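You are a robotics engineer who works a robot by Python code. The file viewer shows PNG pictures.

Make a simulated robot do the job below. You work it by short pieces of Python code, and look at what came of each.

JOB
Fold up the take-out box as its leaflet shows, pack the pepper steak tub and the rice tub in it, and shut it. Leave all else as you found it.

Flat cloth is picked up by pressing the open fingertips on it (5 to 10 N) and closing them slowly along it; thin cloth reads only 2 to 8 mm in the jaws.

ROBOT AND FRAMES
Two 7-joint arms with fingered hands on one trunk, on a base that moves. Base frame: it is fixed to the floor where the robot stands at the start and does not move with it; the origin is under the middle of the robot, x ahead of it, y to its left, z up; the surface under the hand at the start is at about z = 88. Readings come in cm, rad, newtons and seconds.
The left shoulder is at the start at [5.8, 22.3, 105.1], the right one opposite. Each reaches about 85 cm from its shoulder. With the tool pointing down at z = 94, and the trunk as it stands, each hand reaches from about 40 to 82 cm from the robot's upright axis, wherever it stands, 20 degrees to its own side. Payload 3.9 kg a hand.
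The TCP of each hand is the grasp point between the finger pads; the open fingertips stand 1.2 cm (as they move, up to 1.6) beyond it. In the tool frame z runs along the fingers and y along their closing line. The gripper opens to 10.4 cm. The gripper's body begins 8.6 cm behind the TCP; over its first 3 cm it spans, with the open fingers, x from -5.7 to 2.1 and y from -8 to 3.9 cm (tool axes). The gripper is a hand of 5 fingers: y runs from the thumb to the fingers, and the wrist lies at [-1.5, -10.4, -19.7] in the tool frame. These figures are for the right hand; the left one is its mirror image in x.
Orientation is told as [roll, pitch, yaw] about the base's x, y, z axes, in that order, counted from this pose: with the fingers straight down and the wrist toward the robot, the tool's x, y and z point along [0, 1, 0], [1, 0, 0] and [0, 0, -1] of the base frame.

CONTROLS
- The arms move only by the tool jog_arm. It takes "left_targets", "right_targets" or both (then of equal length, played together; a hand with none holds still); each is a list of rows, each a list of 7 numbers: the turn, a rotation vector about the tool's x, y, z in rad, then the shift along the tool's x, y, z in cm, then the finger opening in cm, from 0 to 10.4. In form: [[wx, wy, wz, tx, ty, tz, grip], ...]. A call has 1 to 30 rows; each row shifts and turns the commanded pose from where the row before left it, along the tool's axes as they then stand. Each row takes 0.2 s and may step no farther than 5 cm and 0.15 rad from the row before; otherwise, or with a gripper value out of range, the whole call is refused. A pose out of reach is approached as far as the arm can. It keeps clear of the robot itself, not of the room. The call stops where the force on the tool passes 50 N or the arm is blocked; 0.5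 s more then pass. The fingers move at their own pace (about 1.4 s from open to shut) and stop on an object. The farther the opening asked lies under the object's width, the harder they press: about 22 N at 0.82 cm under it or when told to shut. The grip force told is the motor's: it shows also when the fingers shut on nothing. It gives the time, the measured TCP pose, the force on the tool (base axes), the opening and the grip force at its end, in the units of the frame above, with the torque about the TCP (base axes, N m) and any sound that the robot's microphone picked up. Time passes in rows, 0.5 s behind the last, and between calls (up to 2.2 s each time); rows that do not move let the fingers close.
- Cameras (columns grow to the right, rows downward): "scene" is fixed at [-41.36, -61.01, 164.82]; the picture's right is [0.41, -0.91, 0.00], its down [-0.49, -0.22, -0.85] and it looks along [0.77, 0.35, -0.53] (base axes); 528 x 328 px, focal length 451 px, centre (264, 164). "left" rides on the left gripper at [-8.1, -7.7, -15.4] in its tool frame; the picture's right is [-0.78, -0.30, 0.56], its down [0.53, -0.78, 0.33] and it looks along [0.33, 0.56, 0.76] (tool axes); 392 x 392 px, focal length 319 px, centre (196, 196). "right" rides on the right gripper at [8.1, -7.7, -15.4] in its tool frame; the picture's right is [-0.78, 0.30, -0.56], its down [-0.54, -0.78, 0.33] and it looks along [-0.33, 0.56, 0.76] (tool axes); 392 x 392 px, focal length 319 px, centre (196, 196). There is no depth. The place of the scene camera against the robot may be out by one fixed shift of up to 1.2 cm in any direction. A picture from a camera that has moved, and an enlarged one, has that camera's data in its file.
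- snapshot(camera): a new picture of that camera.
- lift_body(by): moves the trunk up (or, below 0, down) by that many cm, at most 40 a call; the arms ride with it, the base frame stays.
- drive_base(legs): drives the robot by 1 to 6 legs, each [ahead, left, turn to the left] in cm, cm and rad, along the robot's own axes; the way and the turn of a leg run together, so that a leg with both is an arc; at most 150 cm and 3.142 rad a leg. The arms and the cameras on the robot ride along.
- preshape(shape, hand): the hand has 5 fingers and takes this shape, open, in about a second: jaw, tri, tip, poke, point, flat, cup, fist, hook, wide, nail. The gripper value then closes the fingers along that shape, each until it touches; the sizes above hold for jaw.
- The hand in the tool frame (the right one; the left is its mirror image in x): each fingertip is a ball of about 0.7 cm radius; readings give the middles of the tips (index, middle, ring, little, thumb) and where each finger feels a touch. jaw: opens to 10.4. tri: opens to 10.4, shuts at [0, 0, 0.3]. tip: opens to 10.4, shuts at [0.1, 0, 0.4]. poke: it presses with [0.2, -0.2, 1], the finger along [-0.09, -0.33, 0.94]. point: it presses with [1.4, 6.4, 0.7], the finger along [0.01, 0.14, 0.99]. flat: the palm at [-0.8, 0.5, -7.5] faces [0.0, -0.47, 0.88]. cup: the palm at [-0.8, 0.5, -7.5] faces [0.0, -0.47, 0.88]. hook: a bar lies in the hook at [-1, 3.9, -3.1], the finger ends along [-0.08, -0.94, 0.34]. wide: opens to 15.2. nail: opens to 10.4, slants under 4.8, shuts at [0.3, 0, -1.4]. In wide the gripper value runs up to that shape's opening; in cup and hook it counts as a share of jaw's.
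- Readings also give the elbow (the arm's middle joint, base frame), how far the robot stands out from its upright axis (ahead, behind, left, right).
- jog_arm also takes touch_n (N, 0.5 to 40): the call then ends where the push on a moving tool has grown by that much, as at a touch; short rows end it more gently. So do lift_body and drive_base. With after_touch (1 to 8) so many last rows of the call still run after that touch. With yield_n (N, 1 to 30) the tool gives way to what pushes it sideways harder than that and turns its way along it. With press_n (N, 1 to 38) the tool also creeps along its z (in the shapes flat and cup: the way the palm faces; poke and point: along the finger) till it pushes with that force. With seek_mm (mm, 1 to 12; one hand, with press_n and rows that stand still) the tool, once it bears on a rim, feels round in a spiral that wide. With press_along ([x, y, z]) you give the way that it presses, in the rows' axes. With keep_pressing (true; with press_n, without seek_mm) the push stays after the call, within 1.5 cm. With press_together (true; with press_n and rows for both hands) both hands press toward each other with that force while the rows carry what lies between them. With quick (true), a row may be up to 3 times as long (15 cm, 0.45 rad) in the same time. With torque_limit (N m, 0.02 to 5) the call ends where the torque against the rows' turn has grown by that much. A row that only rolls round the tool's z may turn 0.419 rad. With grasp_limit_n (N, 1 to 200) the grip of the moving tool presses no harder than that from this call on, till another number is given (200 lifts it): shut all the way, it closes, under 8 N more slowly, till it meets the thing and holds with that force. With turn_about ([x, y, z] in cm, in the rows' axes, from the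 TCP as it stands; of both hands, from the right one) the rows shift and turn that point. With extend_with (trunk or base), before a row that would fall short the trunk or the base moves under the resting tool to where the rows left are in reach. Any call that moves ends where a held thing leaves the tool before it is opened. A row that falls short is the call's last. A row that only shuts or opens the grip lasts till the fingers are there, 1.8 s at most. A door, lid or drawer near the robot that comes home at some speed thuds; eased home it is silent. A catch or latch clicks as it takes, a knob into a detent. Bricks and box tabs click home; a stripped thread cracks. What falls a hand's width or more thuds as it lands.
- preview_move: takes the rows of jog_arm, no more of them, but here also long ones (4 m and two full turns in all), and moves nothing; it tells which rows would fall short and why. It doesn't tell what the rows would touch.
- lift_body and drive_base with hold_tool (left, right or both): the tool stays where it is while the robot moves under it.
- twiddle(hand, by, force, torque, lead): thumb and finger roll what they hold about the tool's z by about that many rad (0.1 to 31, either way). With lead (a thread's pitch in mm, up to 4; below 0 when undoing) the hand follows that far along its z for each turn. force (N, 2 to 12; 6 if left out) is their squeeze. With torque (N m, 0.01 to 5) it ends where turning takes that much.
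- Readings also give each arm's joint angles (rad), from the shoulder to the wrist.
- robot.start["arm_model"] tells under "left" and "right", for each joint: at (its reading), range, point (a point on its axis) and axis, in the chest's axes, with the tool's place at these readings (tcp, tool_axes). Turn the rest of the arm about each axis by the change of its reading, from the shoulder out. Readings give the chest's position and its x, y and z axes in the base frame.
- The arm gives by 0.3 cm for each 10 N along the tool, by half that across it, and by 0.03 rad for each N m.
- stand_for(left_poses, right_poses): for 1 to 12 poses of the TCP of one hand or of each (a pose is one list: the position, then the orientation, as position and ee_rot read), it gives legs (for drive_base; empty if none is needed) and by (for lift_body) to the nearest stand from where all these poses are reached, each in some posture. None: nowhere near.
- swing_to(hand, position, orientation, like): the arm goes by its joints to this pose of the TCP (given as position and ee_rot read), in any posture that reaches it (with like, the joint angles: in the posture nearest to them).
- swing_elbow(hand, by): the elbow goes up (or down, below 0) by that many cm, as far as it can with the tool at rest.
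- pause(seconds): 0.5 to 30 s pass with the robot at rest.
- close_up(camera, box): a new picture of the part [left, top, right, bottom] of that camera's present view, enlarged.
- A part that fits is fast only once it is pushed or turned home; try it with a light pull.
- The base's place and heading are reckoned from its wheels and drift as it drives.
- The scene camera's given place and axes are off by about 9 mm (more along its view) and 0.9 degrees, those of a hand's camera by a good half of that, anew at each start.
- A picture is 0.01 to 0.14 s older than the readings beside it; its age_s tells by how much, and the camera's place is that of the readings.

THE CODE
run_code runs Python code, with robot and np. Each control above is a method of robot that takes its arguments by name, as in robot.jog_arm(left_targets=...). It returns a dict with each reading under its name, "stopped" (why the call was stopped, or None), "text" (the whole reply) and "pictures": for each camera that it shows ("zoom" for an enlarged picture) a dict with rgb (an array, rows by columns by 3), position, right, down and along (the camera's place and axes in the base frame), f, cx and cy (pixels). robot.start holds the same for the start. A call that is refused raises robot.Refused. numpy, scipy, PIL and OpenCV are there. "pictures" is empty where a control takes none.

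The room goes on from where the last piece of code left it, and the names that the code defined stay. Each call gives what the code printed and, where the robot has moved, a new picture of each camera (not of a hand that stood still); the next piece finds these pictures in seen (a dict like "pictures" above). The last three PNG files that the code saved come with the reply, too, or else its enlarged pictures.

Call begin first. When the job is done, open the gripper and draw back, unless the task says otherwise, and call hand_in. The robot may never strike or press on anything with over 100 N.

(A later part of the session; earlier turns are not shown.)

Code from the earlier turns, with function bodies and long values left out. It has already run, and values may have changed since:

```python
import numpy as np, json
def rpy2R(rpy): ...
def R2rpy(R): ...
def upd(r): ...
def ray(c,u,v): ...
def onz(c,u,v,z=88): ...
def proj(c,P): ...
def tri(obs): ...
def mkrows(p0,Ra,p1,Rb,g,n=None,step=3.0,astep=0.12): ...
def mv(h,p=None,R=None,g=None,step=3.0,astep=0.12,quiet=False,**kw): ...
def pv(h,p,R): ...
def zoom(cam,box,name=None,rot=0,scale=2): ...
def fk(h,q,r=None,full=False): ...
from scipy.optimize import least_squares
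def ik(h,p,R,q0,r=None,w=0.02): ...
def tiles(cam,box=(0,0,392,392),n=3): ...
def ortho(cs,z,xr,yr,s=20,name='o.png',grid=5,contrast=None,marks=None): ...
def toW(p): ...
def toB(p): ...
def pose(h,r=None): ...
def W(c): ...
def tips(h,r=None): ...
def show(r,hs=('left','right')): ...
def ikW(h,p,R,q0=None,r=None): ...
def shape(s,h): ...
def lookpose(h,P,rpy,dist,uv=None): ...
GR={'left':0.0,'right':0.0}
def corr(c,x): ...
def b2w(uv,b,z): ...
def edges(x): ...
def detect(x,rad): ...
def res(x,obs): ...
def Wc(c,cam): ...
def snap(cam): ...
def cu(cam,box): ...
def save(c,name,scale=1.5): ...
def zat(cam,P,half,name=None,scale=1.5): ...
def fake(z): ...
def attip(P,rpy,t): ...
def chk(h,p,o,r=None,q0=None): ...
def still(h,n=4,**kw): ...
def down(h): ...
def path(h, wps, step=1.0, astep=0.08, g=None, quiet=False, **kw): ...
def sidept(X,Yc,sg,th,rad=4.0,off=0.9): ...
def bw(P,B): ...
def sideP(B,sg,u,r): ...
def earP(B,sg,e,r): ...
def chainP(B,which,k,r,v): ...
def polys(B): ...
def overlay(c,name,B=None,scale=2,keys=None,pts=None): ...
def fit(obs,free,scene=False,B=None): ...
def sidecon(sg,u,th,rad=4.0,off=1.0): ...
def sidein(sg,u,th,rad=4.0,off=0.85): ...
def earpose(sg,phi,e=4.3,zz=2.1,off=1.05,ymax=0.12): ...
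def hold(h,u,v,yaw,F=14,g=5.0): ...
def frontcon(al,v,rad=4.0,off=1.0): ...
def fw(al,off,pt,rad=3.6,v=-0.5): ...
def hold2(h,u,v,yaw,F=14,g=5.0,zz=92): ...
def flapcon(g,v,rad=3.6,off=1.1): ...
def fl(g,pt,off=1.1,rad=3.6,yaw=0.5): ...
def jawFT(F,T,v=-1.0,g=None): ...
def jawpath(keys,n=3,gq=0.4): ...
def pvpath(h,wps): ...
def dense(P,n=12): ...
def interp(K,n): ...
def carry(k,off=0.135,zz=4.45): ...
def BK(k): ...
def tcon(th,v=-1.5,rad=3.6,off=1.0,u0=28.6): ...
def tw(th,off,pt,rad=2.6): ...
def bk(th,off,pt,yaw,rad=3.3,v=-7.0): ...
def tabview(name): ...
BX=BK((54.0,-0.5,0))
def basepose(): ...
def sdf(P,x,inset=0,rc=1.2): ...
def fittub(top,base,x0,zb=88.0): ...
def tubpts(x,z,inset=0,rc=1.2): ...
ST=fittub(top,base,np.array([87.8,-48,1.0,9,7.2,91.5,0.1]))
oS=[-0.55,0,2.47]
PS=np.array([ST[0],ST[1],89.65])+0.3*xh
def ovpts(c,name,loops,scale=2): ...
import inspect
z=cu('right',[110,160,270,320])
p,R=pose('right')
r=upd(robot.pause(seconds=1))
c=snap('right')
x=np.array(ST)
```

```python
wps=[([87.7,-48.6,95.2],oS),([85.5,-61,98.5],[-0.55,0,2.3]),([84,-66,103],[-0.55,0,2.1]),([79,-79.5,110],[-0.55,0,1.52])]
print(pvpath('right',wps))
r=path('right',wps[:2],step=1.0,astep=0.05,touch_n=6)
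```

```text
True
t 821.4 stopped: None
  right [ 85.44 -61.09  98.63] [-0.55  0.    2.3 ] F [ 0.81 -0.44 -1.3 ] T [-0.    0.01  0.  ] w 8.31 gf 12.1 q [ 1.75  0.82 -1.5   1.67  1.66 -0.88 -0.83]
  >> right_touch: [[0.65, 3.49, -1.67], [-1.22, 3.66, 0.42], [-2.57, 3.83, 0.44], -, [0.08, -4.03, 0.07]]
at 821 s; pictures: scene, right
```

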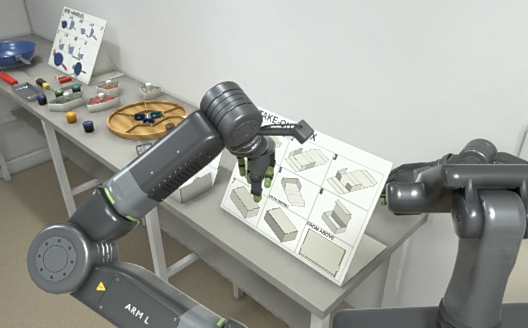

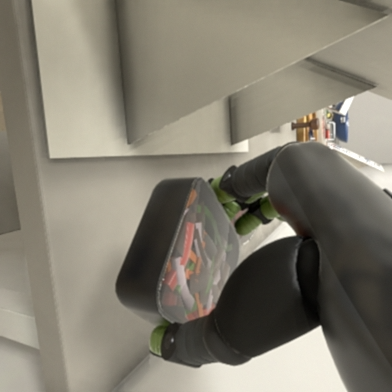

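```python
wps=[([85,-68,101],[-0.55,0,2.2]),([79,-79.5,110],[-0.55,0,1.52])]
r=path('right',wps,step=1.2,astep=0.05,touch_n=6)
print(r['text'])
```

```text
t 831.0 stopped: None
  right [ 78.99 -79.37 109.89] [-0.54  0.    1.52] F [-0.66 -0.25 -1.6 ] T [-0.06  0.03  0.01] w 8.23 gf 11.7 q [ 2.17  1.06 -1.42  2.32  1.4  -1.52  0.39]
  >> right_touch: [[0.64, 3.4, -1.73], [-1.12, 3.63, 0.45], [-2.61, 3.68, 0.55], -, [0.01, -4.13, 0.04]]
t: 831.0
left_position: [20.77, -33.71, 117.92]
left_ee_rot: [-0.003, -0.002, 0.155]
left_contact_force: [0.4, 0.0, 0.4]
left_torque: [-0.04, 0.01, 0.0]
left_width: 3.08
left_grip_force: 0.1
left_shape: jaw
left_fingertips: [[-0.59, 2.27, 0.4], [1.05, 2.09, 0.37], [2.7, 2.18, 0.07], [4.24, 2.39, -1.21], [0.01, -2.29, 0.32]]
left_joint angles: [2.215, 1.054, -1.199, 2.03, 1.77, -1.707, 0.764]
left_elbow: [-8.37, -17.09, 120.51]
right_position: [43.13, -71.82, 109.89]
right_ee_rot: [-0.543, 0.002, 1.158]
right_contact_force: [-0.7, 0.0, -1.6]
right_torque: [-0.04, 0.05, 0.01]
right_width: 8.23
right_grip_force: 11.7
right_shape: jaw
right_fingertips: [[0.62, 4.71, 0.62], [-1.04, 4.09, 0.38], [-2.77, 4.08, 0.11], [-4.26, 5.69, -1.88], [0.0, -4.59, 0.25]]
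right_touch: [[0.64, 3.4, -1.73], [-1.12, 3.63, 0.45], [-2.61, 3.68, 0.55], -, [0.01, -4.13, 0.04]]
right_joint angles: [2.173, 1.058, -1.417, 2.321, 1.398, -1.517, 0.393]
right_elbow: [35.89, -106.81, 119.14]
right joints allow a turn about the tool's z of: [2.618, -3.491]
trunk travel left (down, up): [-22.2, 16.9]
robot x, y, heading: [-3.1, -70.38, 0.452]
stands out: [48.1, 40.5, 57.2, 56.4]
chest position: [-3.22, -70.2, 110.78]
chest axes: [[0.894, 0.4362, -0.102], [-0.4385, 0.8987, -0.0001], [0.0916, 0.0448, 0.9948]]
at 831 s; pictures: scene, right
```

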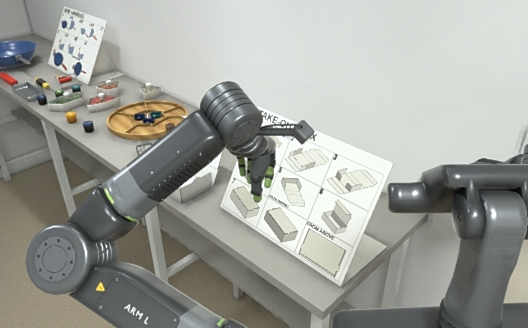

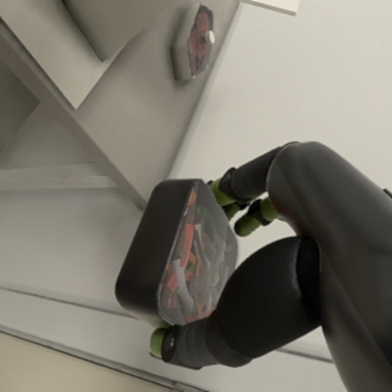

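```python
r=upd(robot.drive_base(legs=[[-23.5,24.3,0],[0,0,-0.81]])); show(r); print(basepose(), r['stands out'])
```

```text
t 835.2 stopped: None
  left [ 38.34 -71.36 117.96] [ 0.    0.   -0.27] F [ 0.7   0.69 -0.2 ] T [-0.01 -0.    0.04] w 3.08 gf 0.1 q [ 2.21  1.05 -1.2   2.03  1.77 -1.71  0.76]
  right [  42.61 -115.44  109.79] [-0.55  0.    0.73] F [-0.02  0.63 -1.1 ] T [ 0.01 -0.04  0.02] w 8.23 gf 12.2 q [ 2.17  1.06 -1.42  2.32  1.4  -1.51  0.39]
  >> right_touch: [[0.63, 3.58, -1.71], [-1.16, 3.62, 0.58], [-2.5, 3.67, 0.54], -, [0.01, -4.11, 0.08]]
(np.float64(1.0053745669917875), np.float64(-94.24738947037233), 0.022999999999999965) [48.1, 40.5, 57.2, 56.4]
at 835 s; pictures: scene, right, left
```

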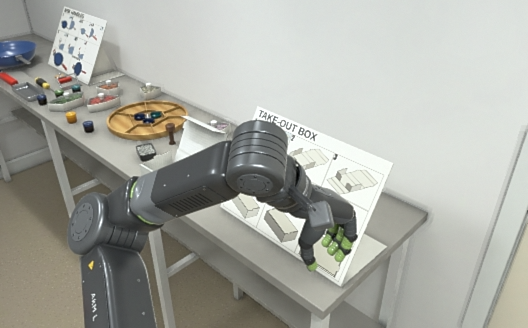

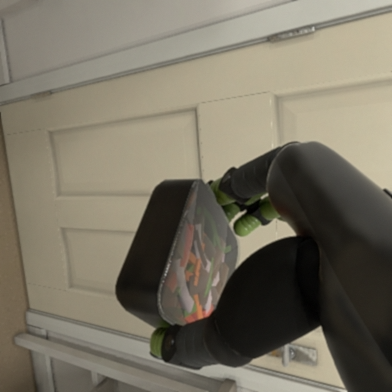

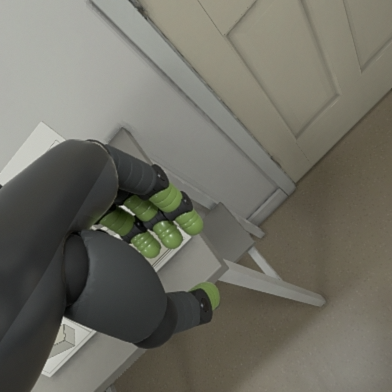

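```python
x,y,h=basepose()
d=np.array([0-x,0-y]); c_,s_=np.cos(h),np.sin(h)
leg=[float(c_*d[0]+s_*d[1]),float(-s_*d[0]+c_*d[1]),0.0]; print(leg)
r=upd(robot.drive_base(legs=[leg])); show(r); print(basepose(), r['stands out'])
c=snap('scene'); overlay(c,'a.png',BX)
```

```text
[1.162390187734299, 94.2455837111292, 0.0]
t 840.5 stopped: None
  left [ 37.45  23.26 117.99] [-0.   -0.   -0.28] F [ 0.23 -0.34  0.3 ] T [-0.01  0.06 -0.03] w 3.08 gf 0.0 q [ 2.21  1.05 -1.2   2.03  1.77 -1.71  0.76]
  right [ 41.47 -20.74 109.88] [-0.54  0.    0.73] F [-1.02  0.15 -2.1 ] T [-0.   -0.02 -0.01] w 8.04 gf 12.3 q [ 2.17  1.06 -1.42  2.32  1.4  -1.52  0.39]
  >> right_touch: [[0.73, 3.62, -1.69], [-1.15, 3.92, 0.34], [-2.5, 3.94, 0.48], -, [0.19, -3.88, 0.39]]
(np.float64(0.46984175960356833), np.float64(0.5401376870138044), 0.021999999999999964) [48.1, 40.5, 57.1, 56.5]
at 840 s; pictures: scene, right, left, a.png
```

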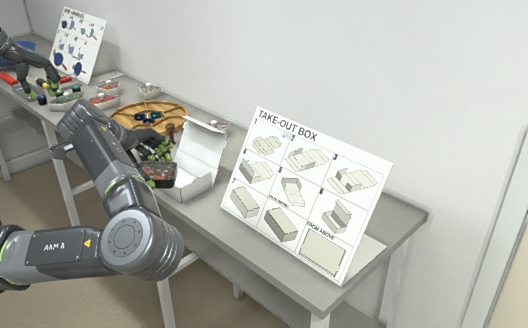

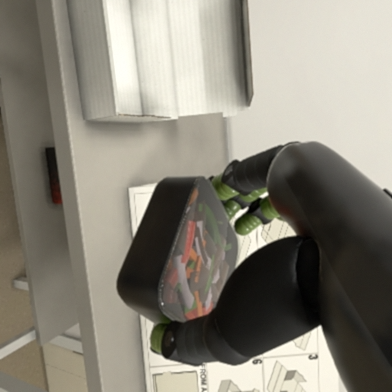

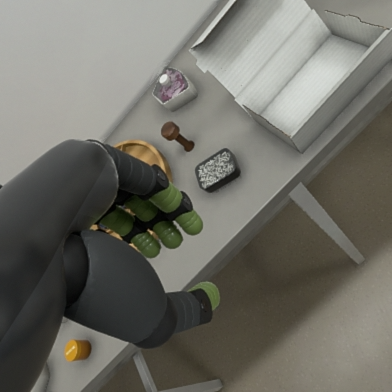

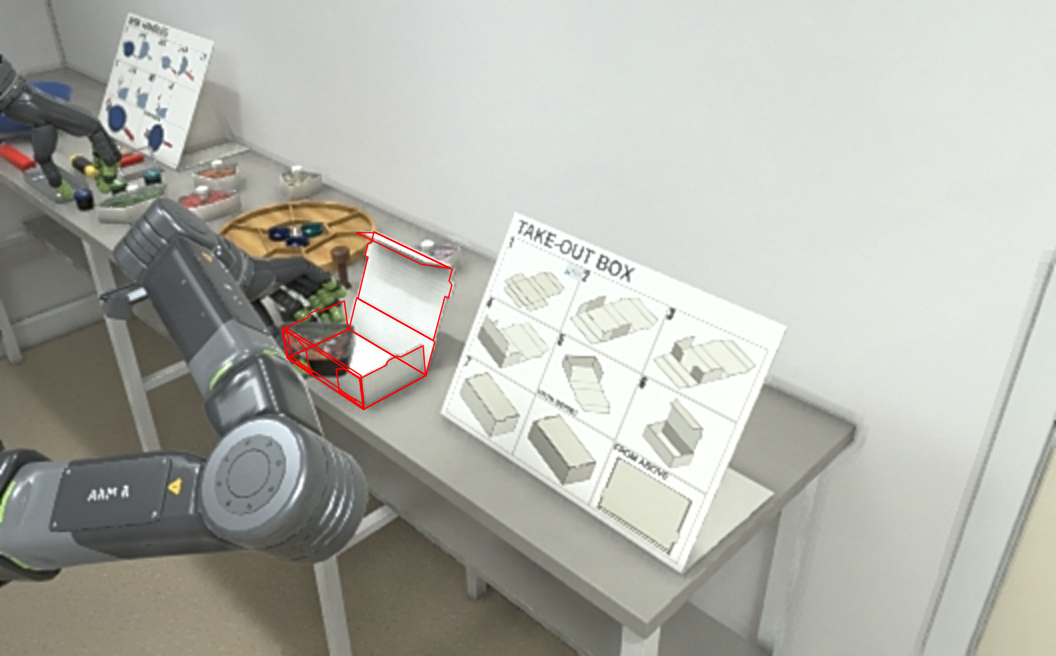

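```python
z=cu('right',[20,135,100,215]); save(z,'z.png',2)
overlay(snap('left'),'a.png',BX); overlay(snap('right'),'b.png',BX)
print(BX)
```

```text
{'X': 54.0, 'Y': -0.5, 'a': np.float64(0.0), 'z': 88.1, 'sL': 90, 'sR': 90, 'eL': 90, 'eR': 90, 'f': 90, 'f2': 90, 'f3': 90, 'b': 66.5, 'l': 0, 't': 90}
at 840 s; pictures: z.png, a.png, b.png
```

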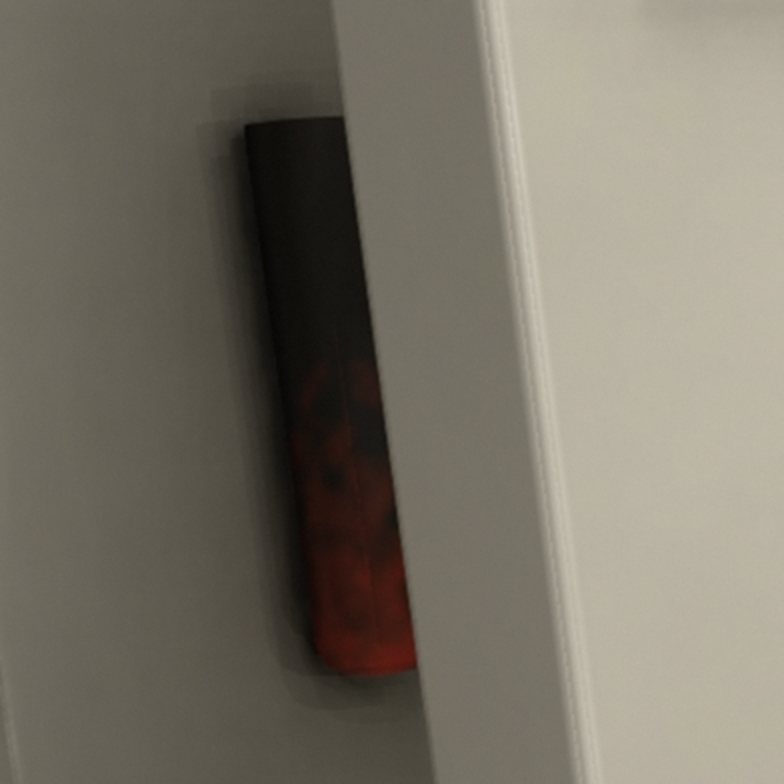

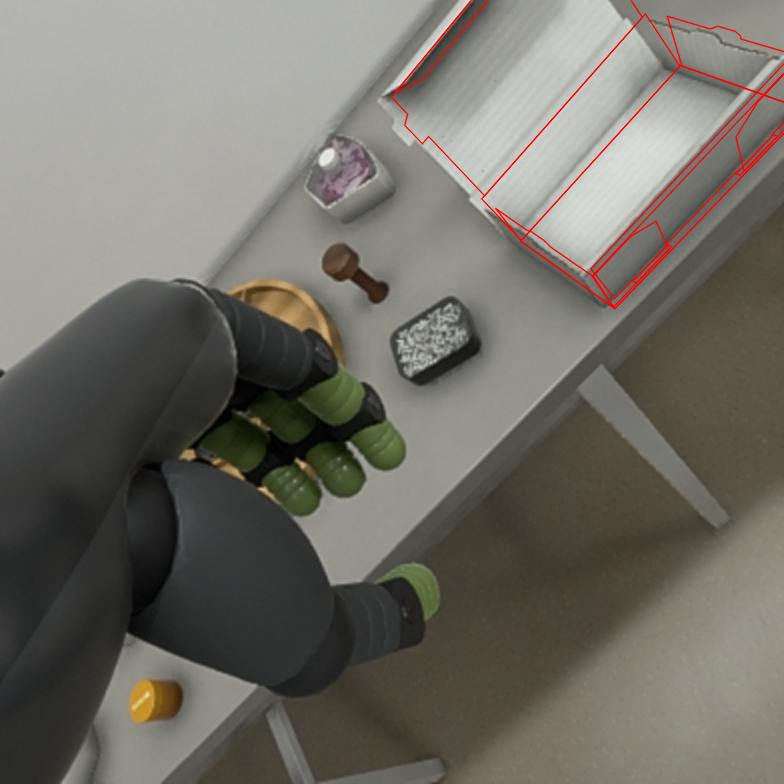

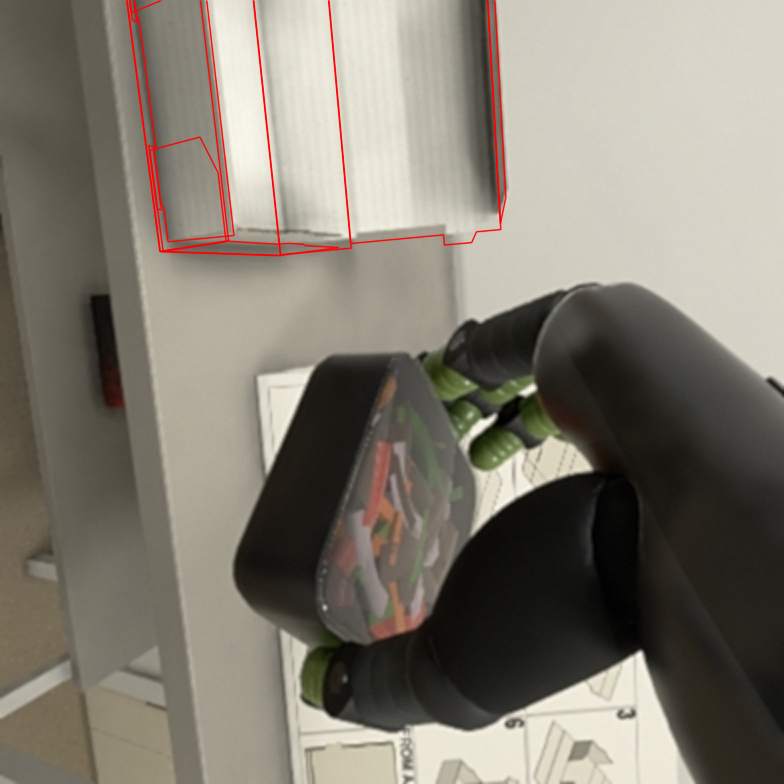

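```python
o=[0,0,-0.75]
p=lookpose('left',[60,1,90],o,36,uv=(255,130)); print(p, pvpath('left',[(p,o)]))
r=mv('left',p,o,step=2.5)
LB1=snap('left'); overlay(LB1,'a.png',BX)
```

```text
[ 52.38  15.38 102.07] True
t 843.6 stopped: None
  left [ 52.22  15.65 102.2 ] [ 0.    0.   -0.75] F [-0.21 -0.29  0.3 ] T [ 0.02 -0.    0.03] w 3.08 gf 0.1 q [ 1.76  0.83 -1.33  1.76  1.57 -1.22  0.19]
  >> right_touch: [-, [-1.08, 3.81, 0.36], [-2.67, 3.85, 0.4], -, [-0.03, -3.87, 0.33]]
at 844 s; pictures: scene, left, a.png
```

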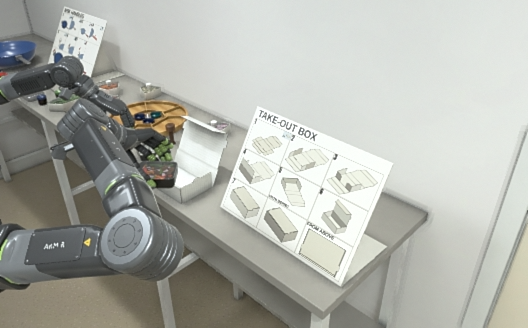

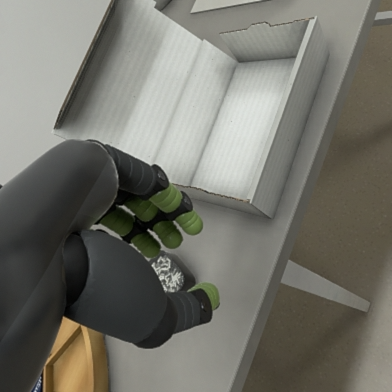

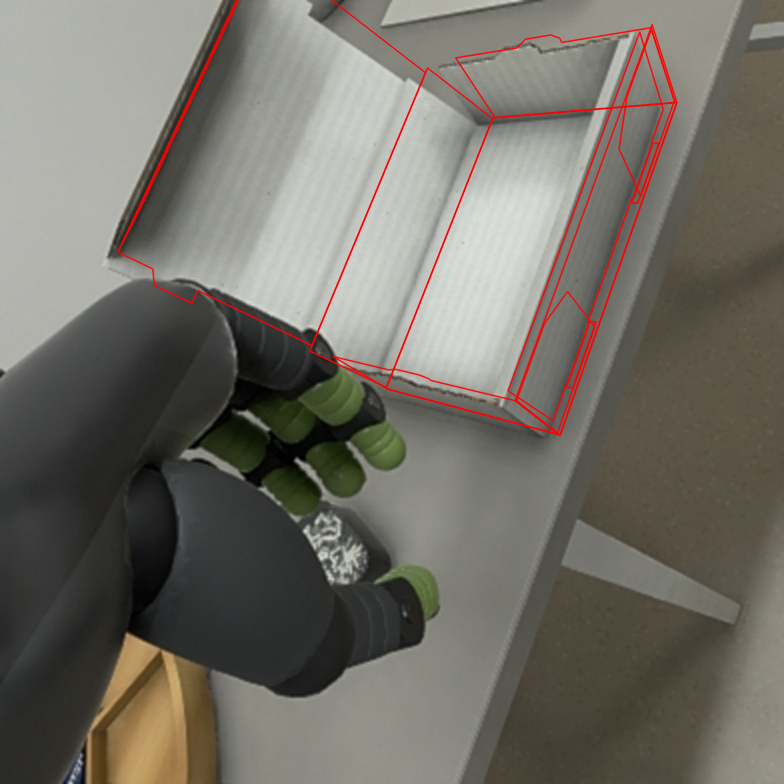

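```python
LZ=cu('left',[150,0,350,200+0]); save(LZ,'z.png',2)
LZ2=cu('left',[170,130,300,260]); save(LZ2,'z2.png',2)
print(LZ['rgb'].shape)
```

```text
(392, 392, 3)
at 844 s; pictures: z.png, z2.png
```

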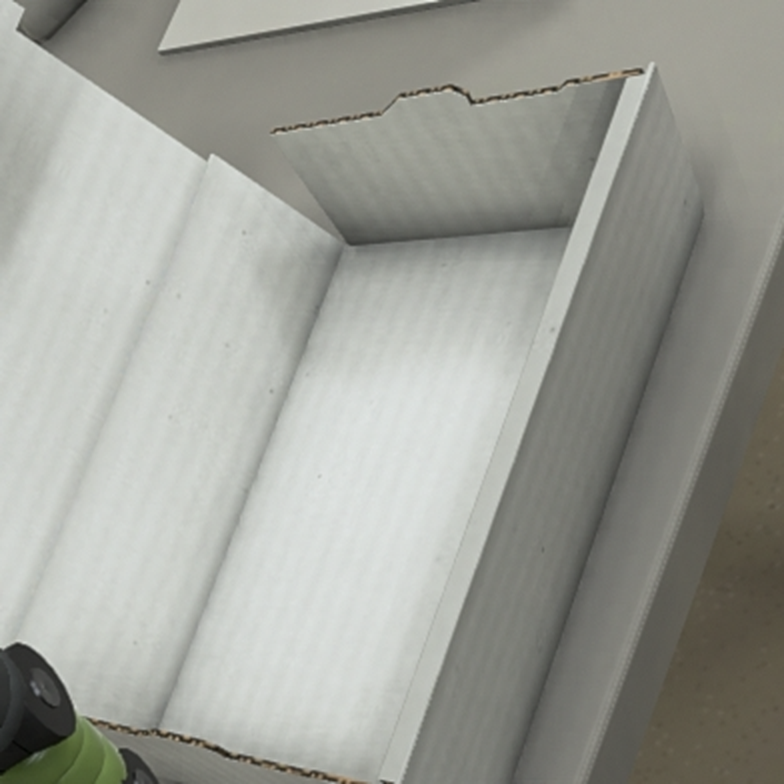

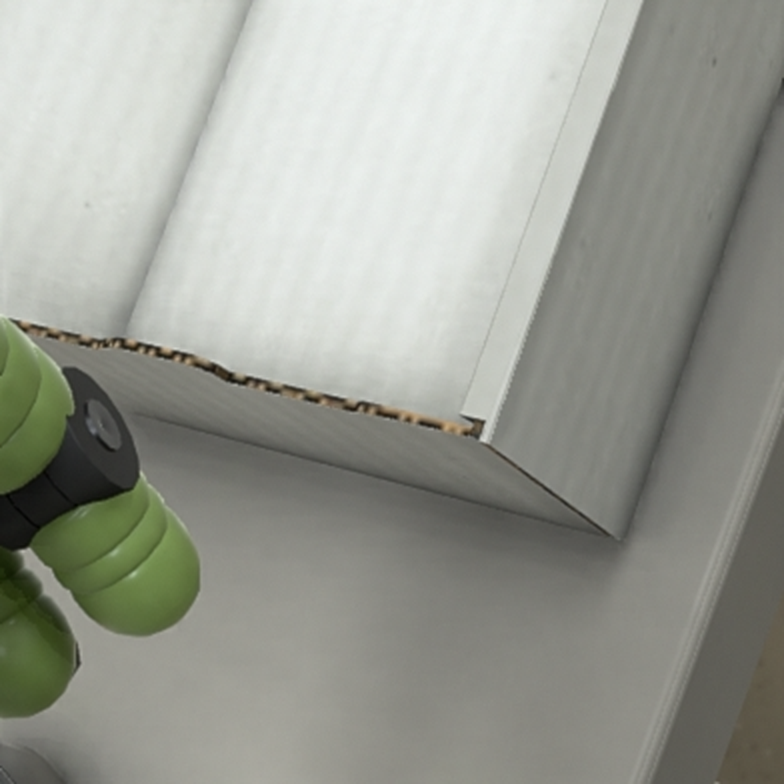

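```python
obs=[(LZ,(-0.05,-9.8,5.55),(654,63),2),(LZ,(-0.05,-9.8,-0.05),(704,213),2),(LZ,(11.72,-9.63,0.08),(346,245),2),(LZ,(11.65,-9.72,5.4),(271,132),2),
(LZ,lambda B:chainP(B,'b',0,5.45,-9.65),(212,155),2),
(LZ2,(-0.05,9.8,5.55),(486,442),2),(LZ2,(-0.05,9.8,-0.05),(621,541),2),
(LB1,lambda B:chainP(B,'b',1,11.3,9.3),(106,264),2)]
B2=fit(obs,['X','Y','a','z','b','l'])
B2=fit(obs,['X','Y','a','b','l'])
overlay(LB1,'a.png',B2)
RT=cu('right',[100,165,270,335]); save(RT,'z.png',2)
print(pose('right'),tips('right'))
```

```text
{'X': 54.76, 'Y': -0.116, 'a': 0.017, 'z': 88.199, 'b': 62.031, 'l': 6.136} res cm [-0.12 -0.07 -0.03 -0.03  0.08  0.05  0.05 -0.02  0.07  0.08 -0.06 -0.03  0.06  0.06 -0.05 -0.04]
{'X': 54.83, 'Y': -0.176, 'a': 0.016, 'b': 61.966, 'l': 3.679} res cm [-0.13 -0.04 -0.05 -0.01  0.1   0.06  0.08 -0.    0.1   0.1  -0.06 -0.07  0.04  0.01 -0.   -0.  ]
(array([ 41.64, -20.76, 109.75]), array([[-0.57,  0.75,  0.34],
       [ 0.64,  0.66, -0.39],
       [-0.52, -0.  , -0.86]])) [[ 44.93 -17.65 108.96]
 [ 45.57 -18.79 109.86]
 [ 46.45 -19.79 111.07]
 [ 47.68 -18.98 113.55]
 [ 38.47 -23.84 109.45]]
at 844 s; pictures: a.png, z.png
```

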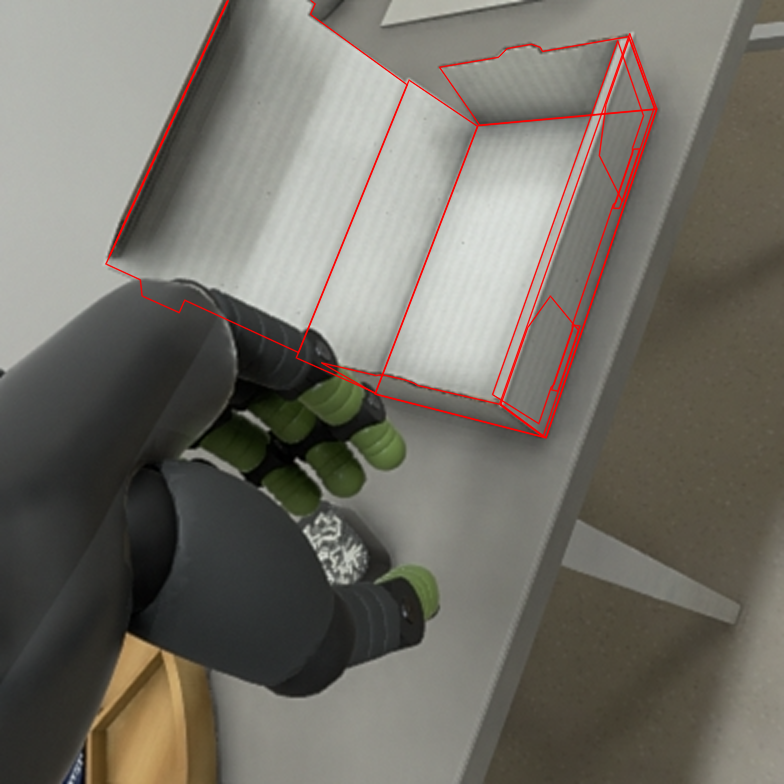

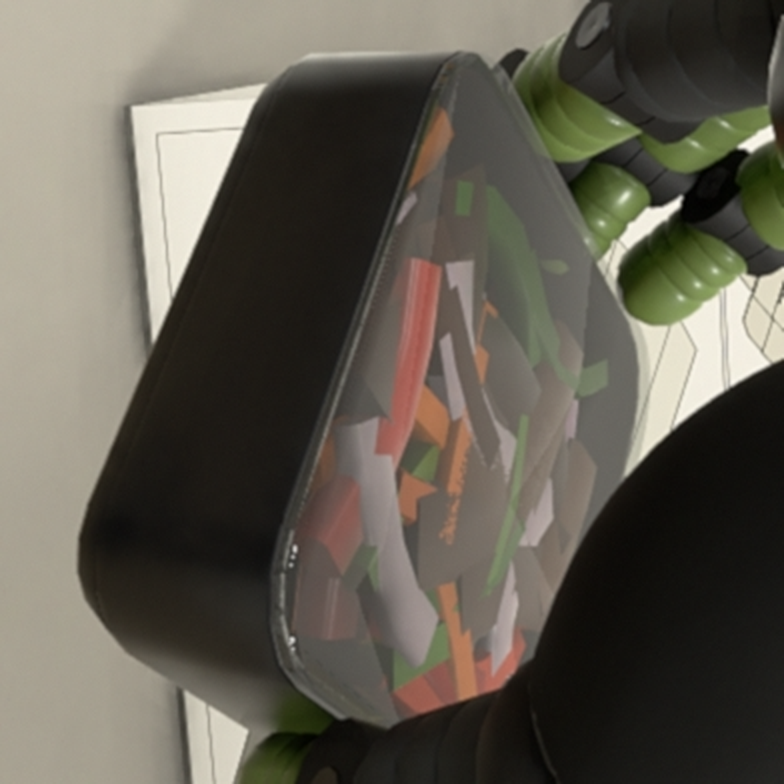

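```python
BX=dict(B2); BX.update(X=54.8,Y=-0.15)
oP=[-0.555,0,1.455]
PP=bw([7.0,-2.8,1.75],BX)[0]; print(PP)
wps=[([50,-12,106],[-0.555,0,1.1]),(PP+[-0.5,0,9],oP)]
print(pvpath('right',wps+[(PP,oP)]))
r=path('right',wps,step=1.2,astep=0.05,touch_n=6)
```

```text
[61.84 -2.84 89.85]
True
t 855.7 stopped: None
  right [61.35 -2.7  98.98] [-0.55 -0.    1.45] F [-0.11  0.28 -2.3 ] T [ 0.04 -0.02  0.  ] w 7.91 gf 12.2 q [ 1.76  0.55 -1.5   1.56  1.46 -0.88 -0.56]
  >> right_touch: [-, [-1.13, 3.74, 0.37], [-2.44, 3.9, 0.5], -, [0.05, -3.91, 0.24]]
at 856 s; pictures: scene, right
```

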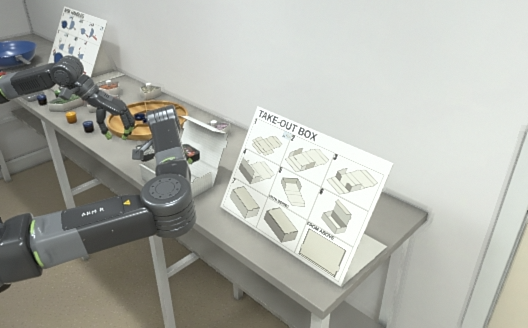

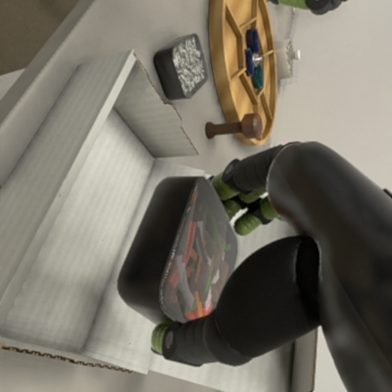

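```python
p,R=pose('right')
LT=zat('left',p,70,'z1.png',2)
RT=cu('right',[100,165,270,335]); save(RT,'z2.png',2)
x=np.array(ST); x[0],x[1]=p[0]+0.2,p[1]; x[2]=0.03; zt=p[2]+0.95
ovpts(LT,'a.png',[tubpts(x,zt),tubpts(x,zt-2.62,0.26)]); ovpts(RT,'b.png',[tubpts(x,zt),tubpts(x,zt-2.62,0.26)])
import os; os.remove('z1.png'); os.remove('z2.png')
print(tips('right'))
```

```text
[[ 61.74   1.66  98.13]
 [ 62.98   1.39  99.11]
 [ 64.29   1.22 100.33]
 [ 64.64   2.64 102.82]
 [ 61.03  -7.1   98.67]]
at 856 s; pictures: a.png, b.png
```

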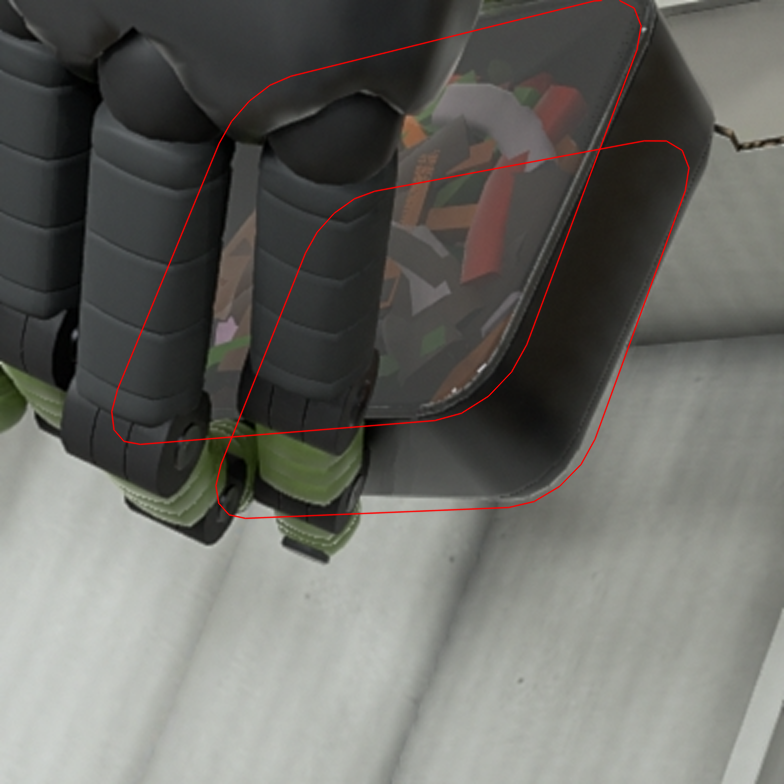

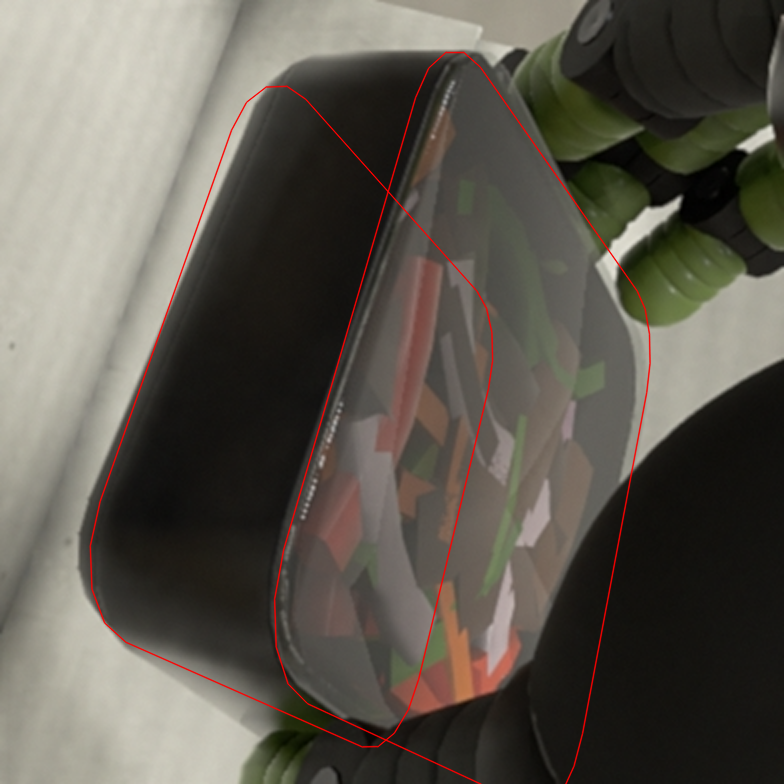

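```python
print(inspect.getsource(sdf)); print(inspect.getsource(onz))
from scipy.spatial.transform import Rotation as Ro
def ray(c,u,v): 
    d=c['along']+c['right']*(u-c['cx'])/c['f']+c['down']*(v-c['cy'])/c['f']; return c['position'],d
def fit6(top,base,x0,L,Wd,H,inset=0.26):
    def f(x):
        Rm=Ro.from_euler('xyz',x[3:6]).as_matrix(); out=[]
        for grp,dz,ins in ((top,0,0),(base,-H,inset)):
            for c,s,pts in grp:
                for u,v in pts:
                    o,d=ray(c,u/s,v/s); o=Rm.T@(o-x[:3]); d=Rm.T@d
                    P=o+d*(dz-o[2])/d[2]
                    out.append(sdf(P,[0,0,0,L,Wd],ins)*abs(d[2])/np.linalg.norm(d))
        return out
    s=least_squares(f,x0); print(np.round(s.x,3),np.round(s.fun,2)); return s.x
def tub6(x,L,Wd,H,inset=0.26):
    Rm=Ro.from_euler('xyz',x[3:6]).as_matrix()
    return [tubpts([0,0,0,L,Wd],dz,ins)@Rm.T+x[:3] for dz,ins in ((0,0),(-H,inset))]
top=[(LT,2,[(650,22),(638,58),(580,190),(520,325),(497,375),(470,402),(420,416),(380,418)]),(RT,2,[(460,54),(432,100),(380,250),(320,420),(275,560),(275,650),(300,700),(350,722),(520,100),(580,220),(625,310),(645,360),(638,440)])]
base=[(LT,2,[(714,130),(680,220),(620,365),(570,455),(540,485),(500,497),(400,495)]),(RT,2,[(300,57),(262,95),(200,240),(140,380),(85,520),(80,580),(120,648),(200,700)])]
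T6=fit6(top,base,[p[0],p[1],zt,0,0,0],8.77,7.59,2.5,0.22)
ovpts(LT,'a.png',tub6(T6,8.77,7.59,2.5,0.22)); ovpts(RT,'b.png',tub6(T6,8.77,7.59,2.5,0.22))
print(T6[:3]-p)
```

```text
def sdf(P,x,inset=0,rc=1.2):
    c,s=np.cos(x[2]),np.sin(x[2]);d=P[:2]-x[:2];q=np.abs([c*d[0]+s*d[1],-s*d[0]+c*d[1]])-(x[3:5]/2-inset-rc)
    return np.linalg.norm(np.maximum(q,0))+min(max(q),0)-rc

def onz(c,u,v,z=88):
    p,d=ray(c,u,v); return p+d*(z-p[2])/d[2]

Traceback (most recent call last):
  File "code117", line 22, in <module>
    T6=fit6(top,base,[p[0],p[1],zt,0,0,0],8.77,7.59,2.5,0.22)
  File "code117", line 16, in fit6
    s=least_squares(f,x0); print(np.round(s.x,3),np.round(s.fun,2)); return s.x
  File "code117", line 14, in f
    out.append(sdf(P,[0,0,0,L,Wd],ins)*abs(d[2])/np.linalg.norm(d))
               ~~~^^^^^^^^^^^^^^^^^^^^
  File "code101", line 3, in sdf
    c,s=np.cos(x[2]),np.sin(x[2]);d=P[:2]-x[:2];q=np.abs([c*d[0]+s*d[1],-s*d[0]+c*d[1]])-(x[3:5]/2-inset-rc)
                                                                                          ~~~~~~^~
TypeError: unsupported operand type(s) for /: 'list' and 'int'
at 856 s; pictures: none, as the robot has not moved
```

```python
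def ray(c,u,v): 
    d=c['along']+c['right']*(u-c['cx'])/c['f']+c['down']*(v-c['cy'])/c['f']; return c['position'],d/np.linalg.norm(d)
def fit6(top,base,x0,L,Wd,H,inset=0.26):
    def f(x):
        Rm=Ro.from_euler('xyz',x[3:6]).as_matrix(); out=[]
        for grp,dz,ins in ((top,0,0),(base,-H,inset)):
            for c,s,pts in grp:
                for u,v in pts:
                    o,d=ray(c,u/s,v/s); o=Rm.T@(o-x[:3]); d=Rm.T@d
                    P=o+d*(dz-o[2])/d[2]
                    out.append(sdf(P,np.array([0,0,0,L,Wd]),ins)*abs(d[2]))
        return out
    s=least_squares(f,x0); print(np.round(s.x,3),np.round(s.fun,2)); return s.x
T6=fit6(top,base,[p[0],p[1],zt,0,0,0],8.77,7.59,2.5,0.22)
ovpts(LT,'a.png',tub6(T6,8.77,7.59,2.5,0.22)); ovpts(RT,'b.png',tub6(T6,8.77,7.59,2.5,0.22))
print(T6[:3]-p)
```

```text
[ 61.33  -2.95 100.05  -0.     0.03  -0.05] [-0.08 -0.07 -0.05 -0.04  0.04  0.07  0.03  0.04 -0.01  0.01  0.01  0.02  0.02  0.02  0.04 -0.02  0.04  0.01 -0.01  0.02  0.02  0.07 -0.05  0.01
 -0.07 -0.02 -0.01 -0.    0.13  0.02  0.01  0.02  0.03  0.06  0.06  0.06]
[-0.03 -0.25  1.07]
at 856 s; pictures: a.png, b.png
```

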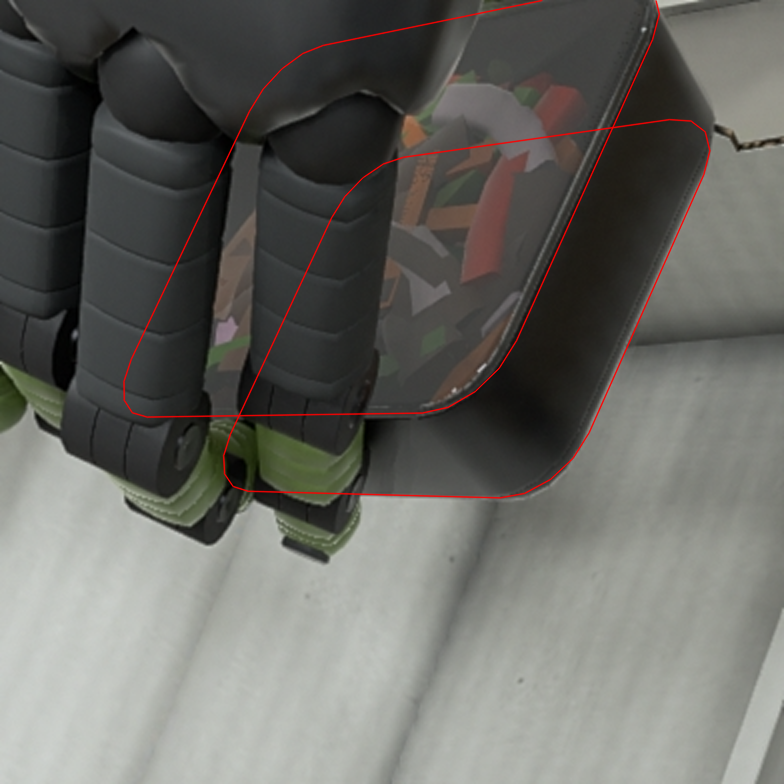

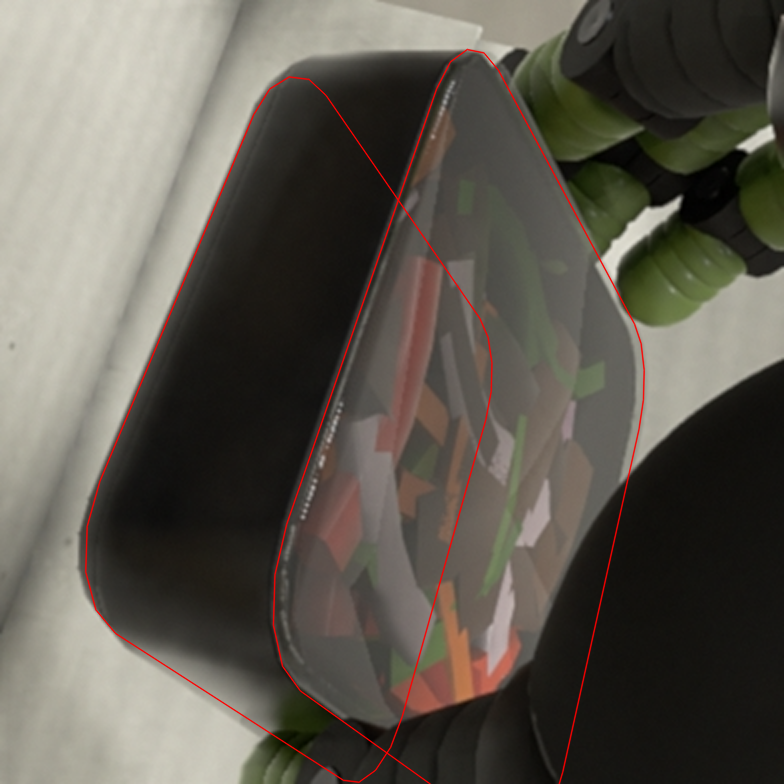

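```python
oP=[-0.54,0,1.515]
PP=bw([7.1,-2.85,1.7],BX)[0]
r=path('right',[(PP+[-0.2,0,7],oP),(PP+[-0.1,0,1.2],oP)],step=0.7,touch_n=3)
p,R=pose('right'); c=snap('left'); x=T6.copy(); x[:3]=p+[-0.03,-0.25,1.07]; x[3:]=[0,0.015,0.015]
ovpts(c,'a.png',tub6(x,8.77,7.59,2.5,0.22)+[v for k,v in polys(BX).items() if k in('floor','sL','sR','f','b')])
```

```text
t 859.4 stopped: None
  right [61.78 -2.85 91.  ] [-0.54 -0.01  1.51] F [ 0.48  0.71 -1.4 ] T [-0.02 -0.02 -0.05] w 7.91 gf 12.0 q [ 1.62  0.56 -1.54  1.52  1.45 -0.75 -0.69]
  >> right_touch: [-, [-1.14, 3.85, 0.42], [-2.52, 3.9, 0.4], -, [0.04, -3.97, 0.32]]
at 859 s; pictures: scene, right, a.png
```

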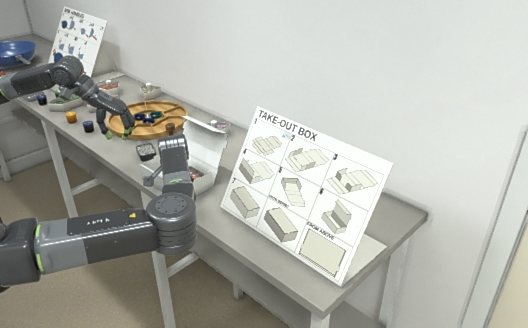

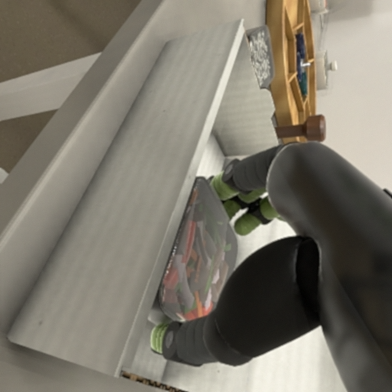

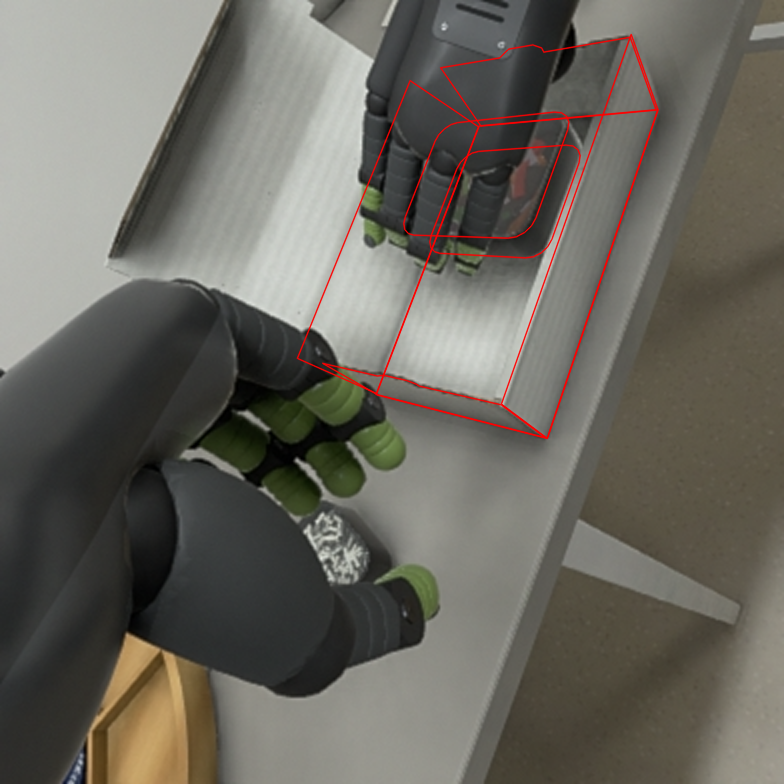

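```python
r=mv('right',PP+[0.1,-0.15,-0.35],oP,step=0.2,touch_n=2.5)
r=upd(robot.pause(seconds=0.6)); show(r,('right',))
```

```text
t 861.4 stopped: stopped in row 8 (right hand): the force on the tool changed by as much as was asked; the commanded pose now lies on the row's line, as far along as the tool got
  right [62.   -3.06 90.02] [-0.54 -0.    1.52] F [ 0.13 -0.91  0.3 ] T [ 0.04 -0.05 -0.01] w 7.97 gf 12.0 q [ 1.59  0.56 -1.54  1.51  1.44 -0.74 -0.7 ]
  >> right_touch: [[0.78, 3.6, -1.57], [-1.05, 3.68, 0.42], [-2.62, 3.76, 0.41], -, [0.04, -3.96, 0.21]]
t 862.0 stopped: None
  right [61.99 -3.05 90.01] [-0.54 -0.    1.51] F [0.15 0.16 0.1 ] T [ 0.09 -0.01 -0.02] w 7.93 gf 11.8 q [ 1.59  0.56 -1.54  1.51  1.44 -0.74 -0.7 ]
  >> left_mean force: [0.37, 0.1, 0.16]
  >> right_mean force: [0.43, -0.48, -0.04]
  >> right_touch: [[0.83, 3.58, -1.56], [-1.18, 3.78, 0.45], [-2.57, 3.79, 0.42], -, [-0.01, -3.87, 0.3]]
at 862 s; pictures: scene, right
```

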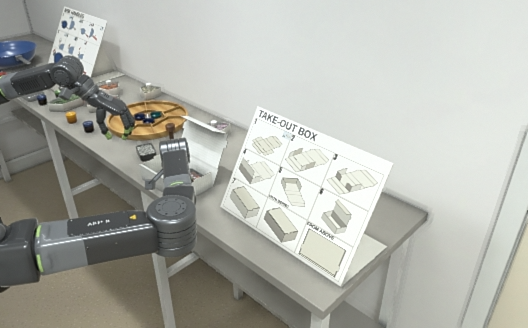

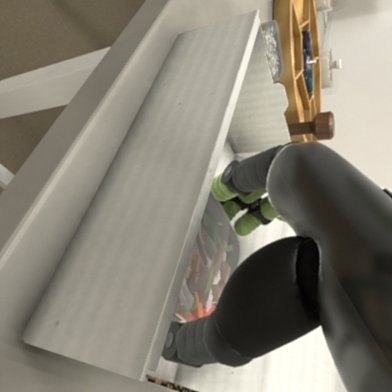

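```python
GR['right']=9.2
r=upd(robot.jog_arm(right_targets=[[0,0,0,0,0,0,9.2]]*4)); show(r,('right',)); print(tips('right'))
save(zat('left',pose('right')[0],80),'a.png',2)
```

```text
t 863.7 stopped: None
  right [61.98 -3.03 90.02] [-0.54 -0.    1.52] F [0.3  0.33 0.2 ] T [0.01 0.   0.01] w 9.17 gf 0.0 q [ 1.6   0.56 -1.54  1.51  1.44 -0.74 -0.7 ]
  >> left_mean force: [0.0, -0.11, 0.01]
  >> right_mean force: [-0.24, -0.01, 0.1]
[[61.96  2.21 89.35]
 [63.42  2.   90.33]
 [64.74  2.17 91.43]
 [65.11  2.07 93.75]
 [61.88 -8.51 89.69]]
at 864 s; pictures: scene, right, a.png
```

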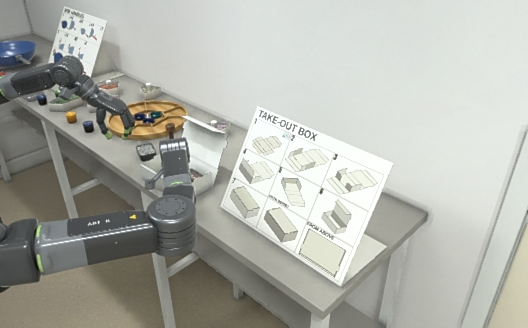

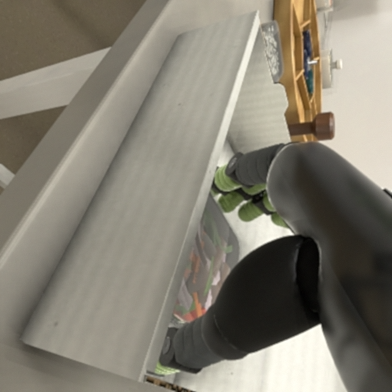

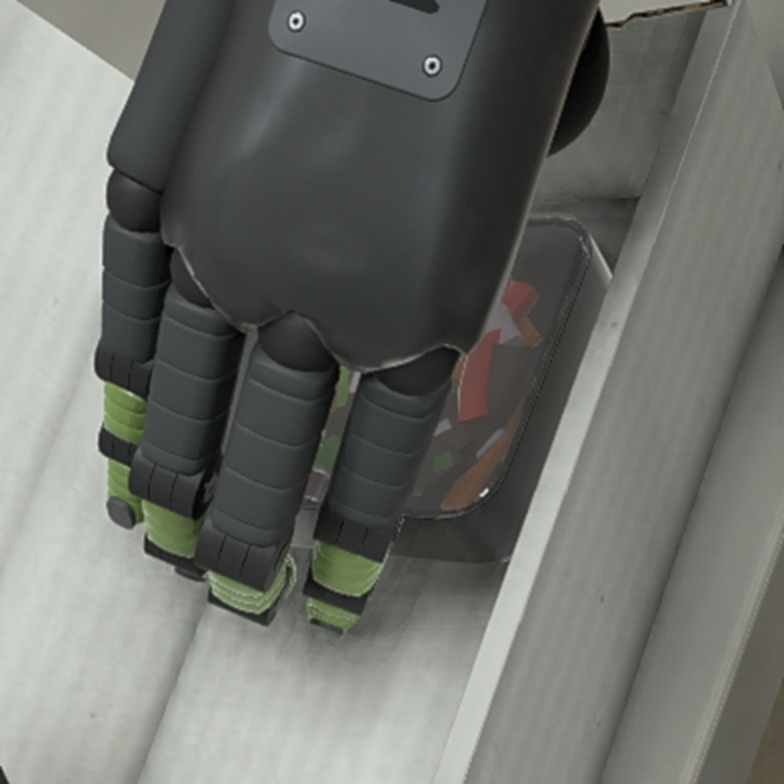

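```python
p,R=pose('right')
r=path('right',[(p+[0,0.3,2.5],R),(p+[-0.5,0.8,9],R)],step=0.8,touch_n=3)
if not r['stopped']:
    r=path('right',[([56,-10,106],[-0.4,0,1.2]),([48,-16,108],[-0.2,0,0.8])],step=2,touch_n=6)
c=snap('left'); overlay(c,'a.png',BX)
```

```text
t 867.9 stopped: None
  right [61.46 -2.21 99.09] [-0.54 -0.    1.52] F [ 0.36 -0.4  -0.3 ] T [0.03 0.01 0.01] w 9.17 gf 0.0 q [ 1.74  0.54 -1.47  1.51  1.54 -0.89 -0.68]
t 877.0 stopped: None
  right [ 48.09 -15.86 107.91] [-0.21 -0.    0.8 ] F [-0.62  0.51  0.4 ] T [0.03 0.01 0.  ] w 9.17 gf 0.1 q [ 2.05  0.93 -1.44  1.97  1.58 -1.31  0.25]
at 877 s; pictures: scene, right, a.png
```

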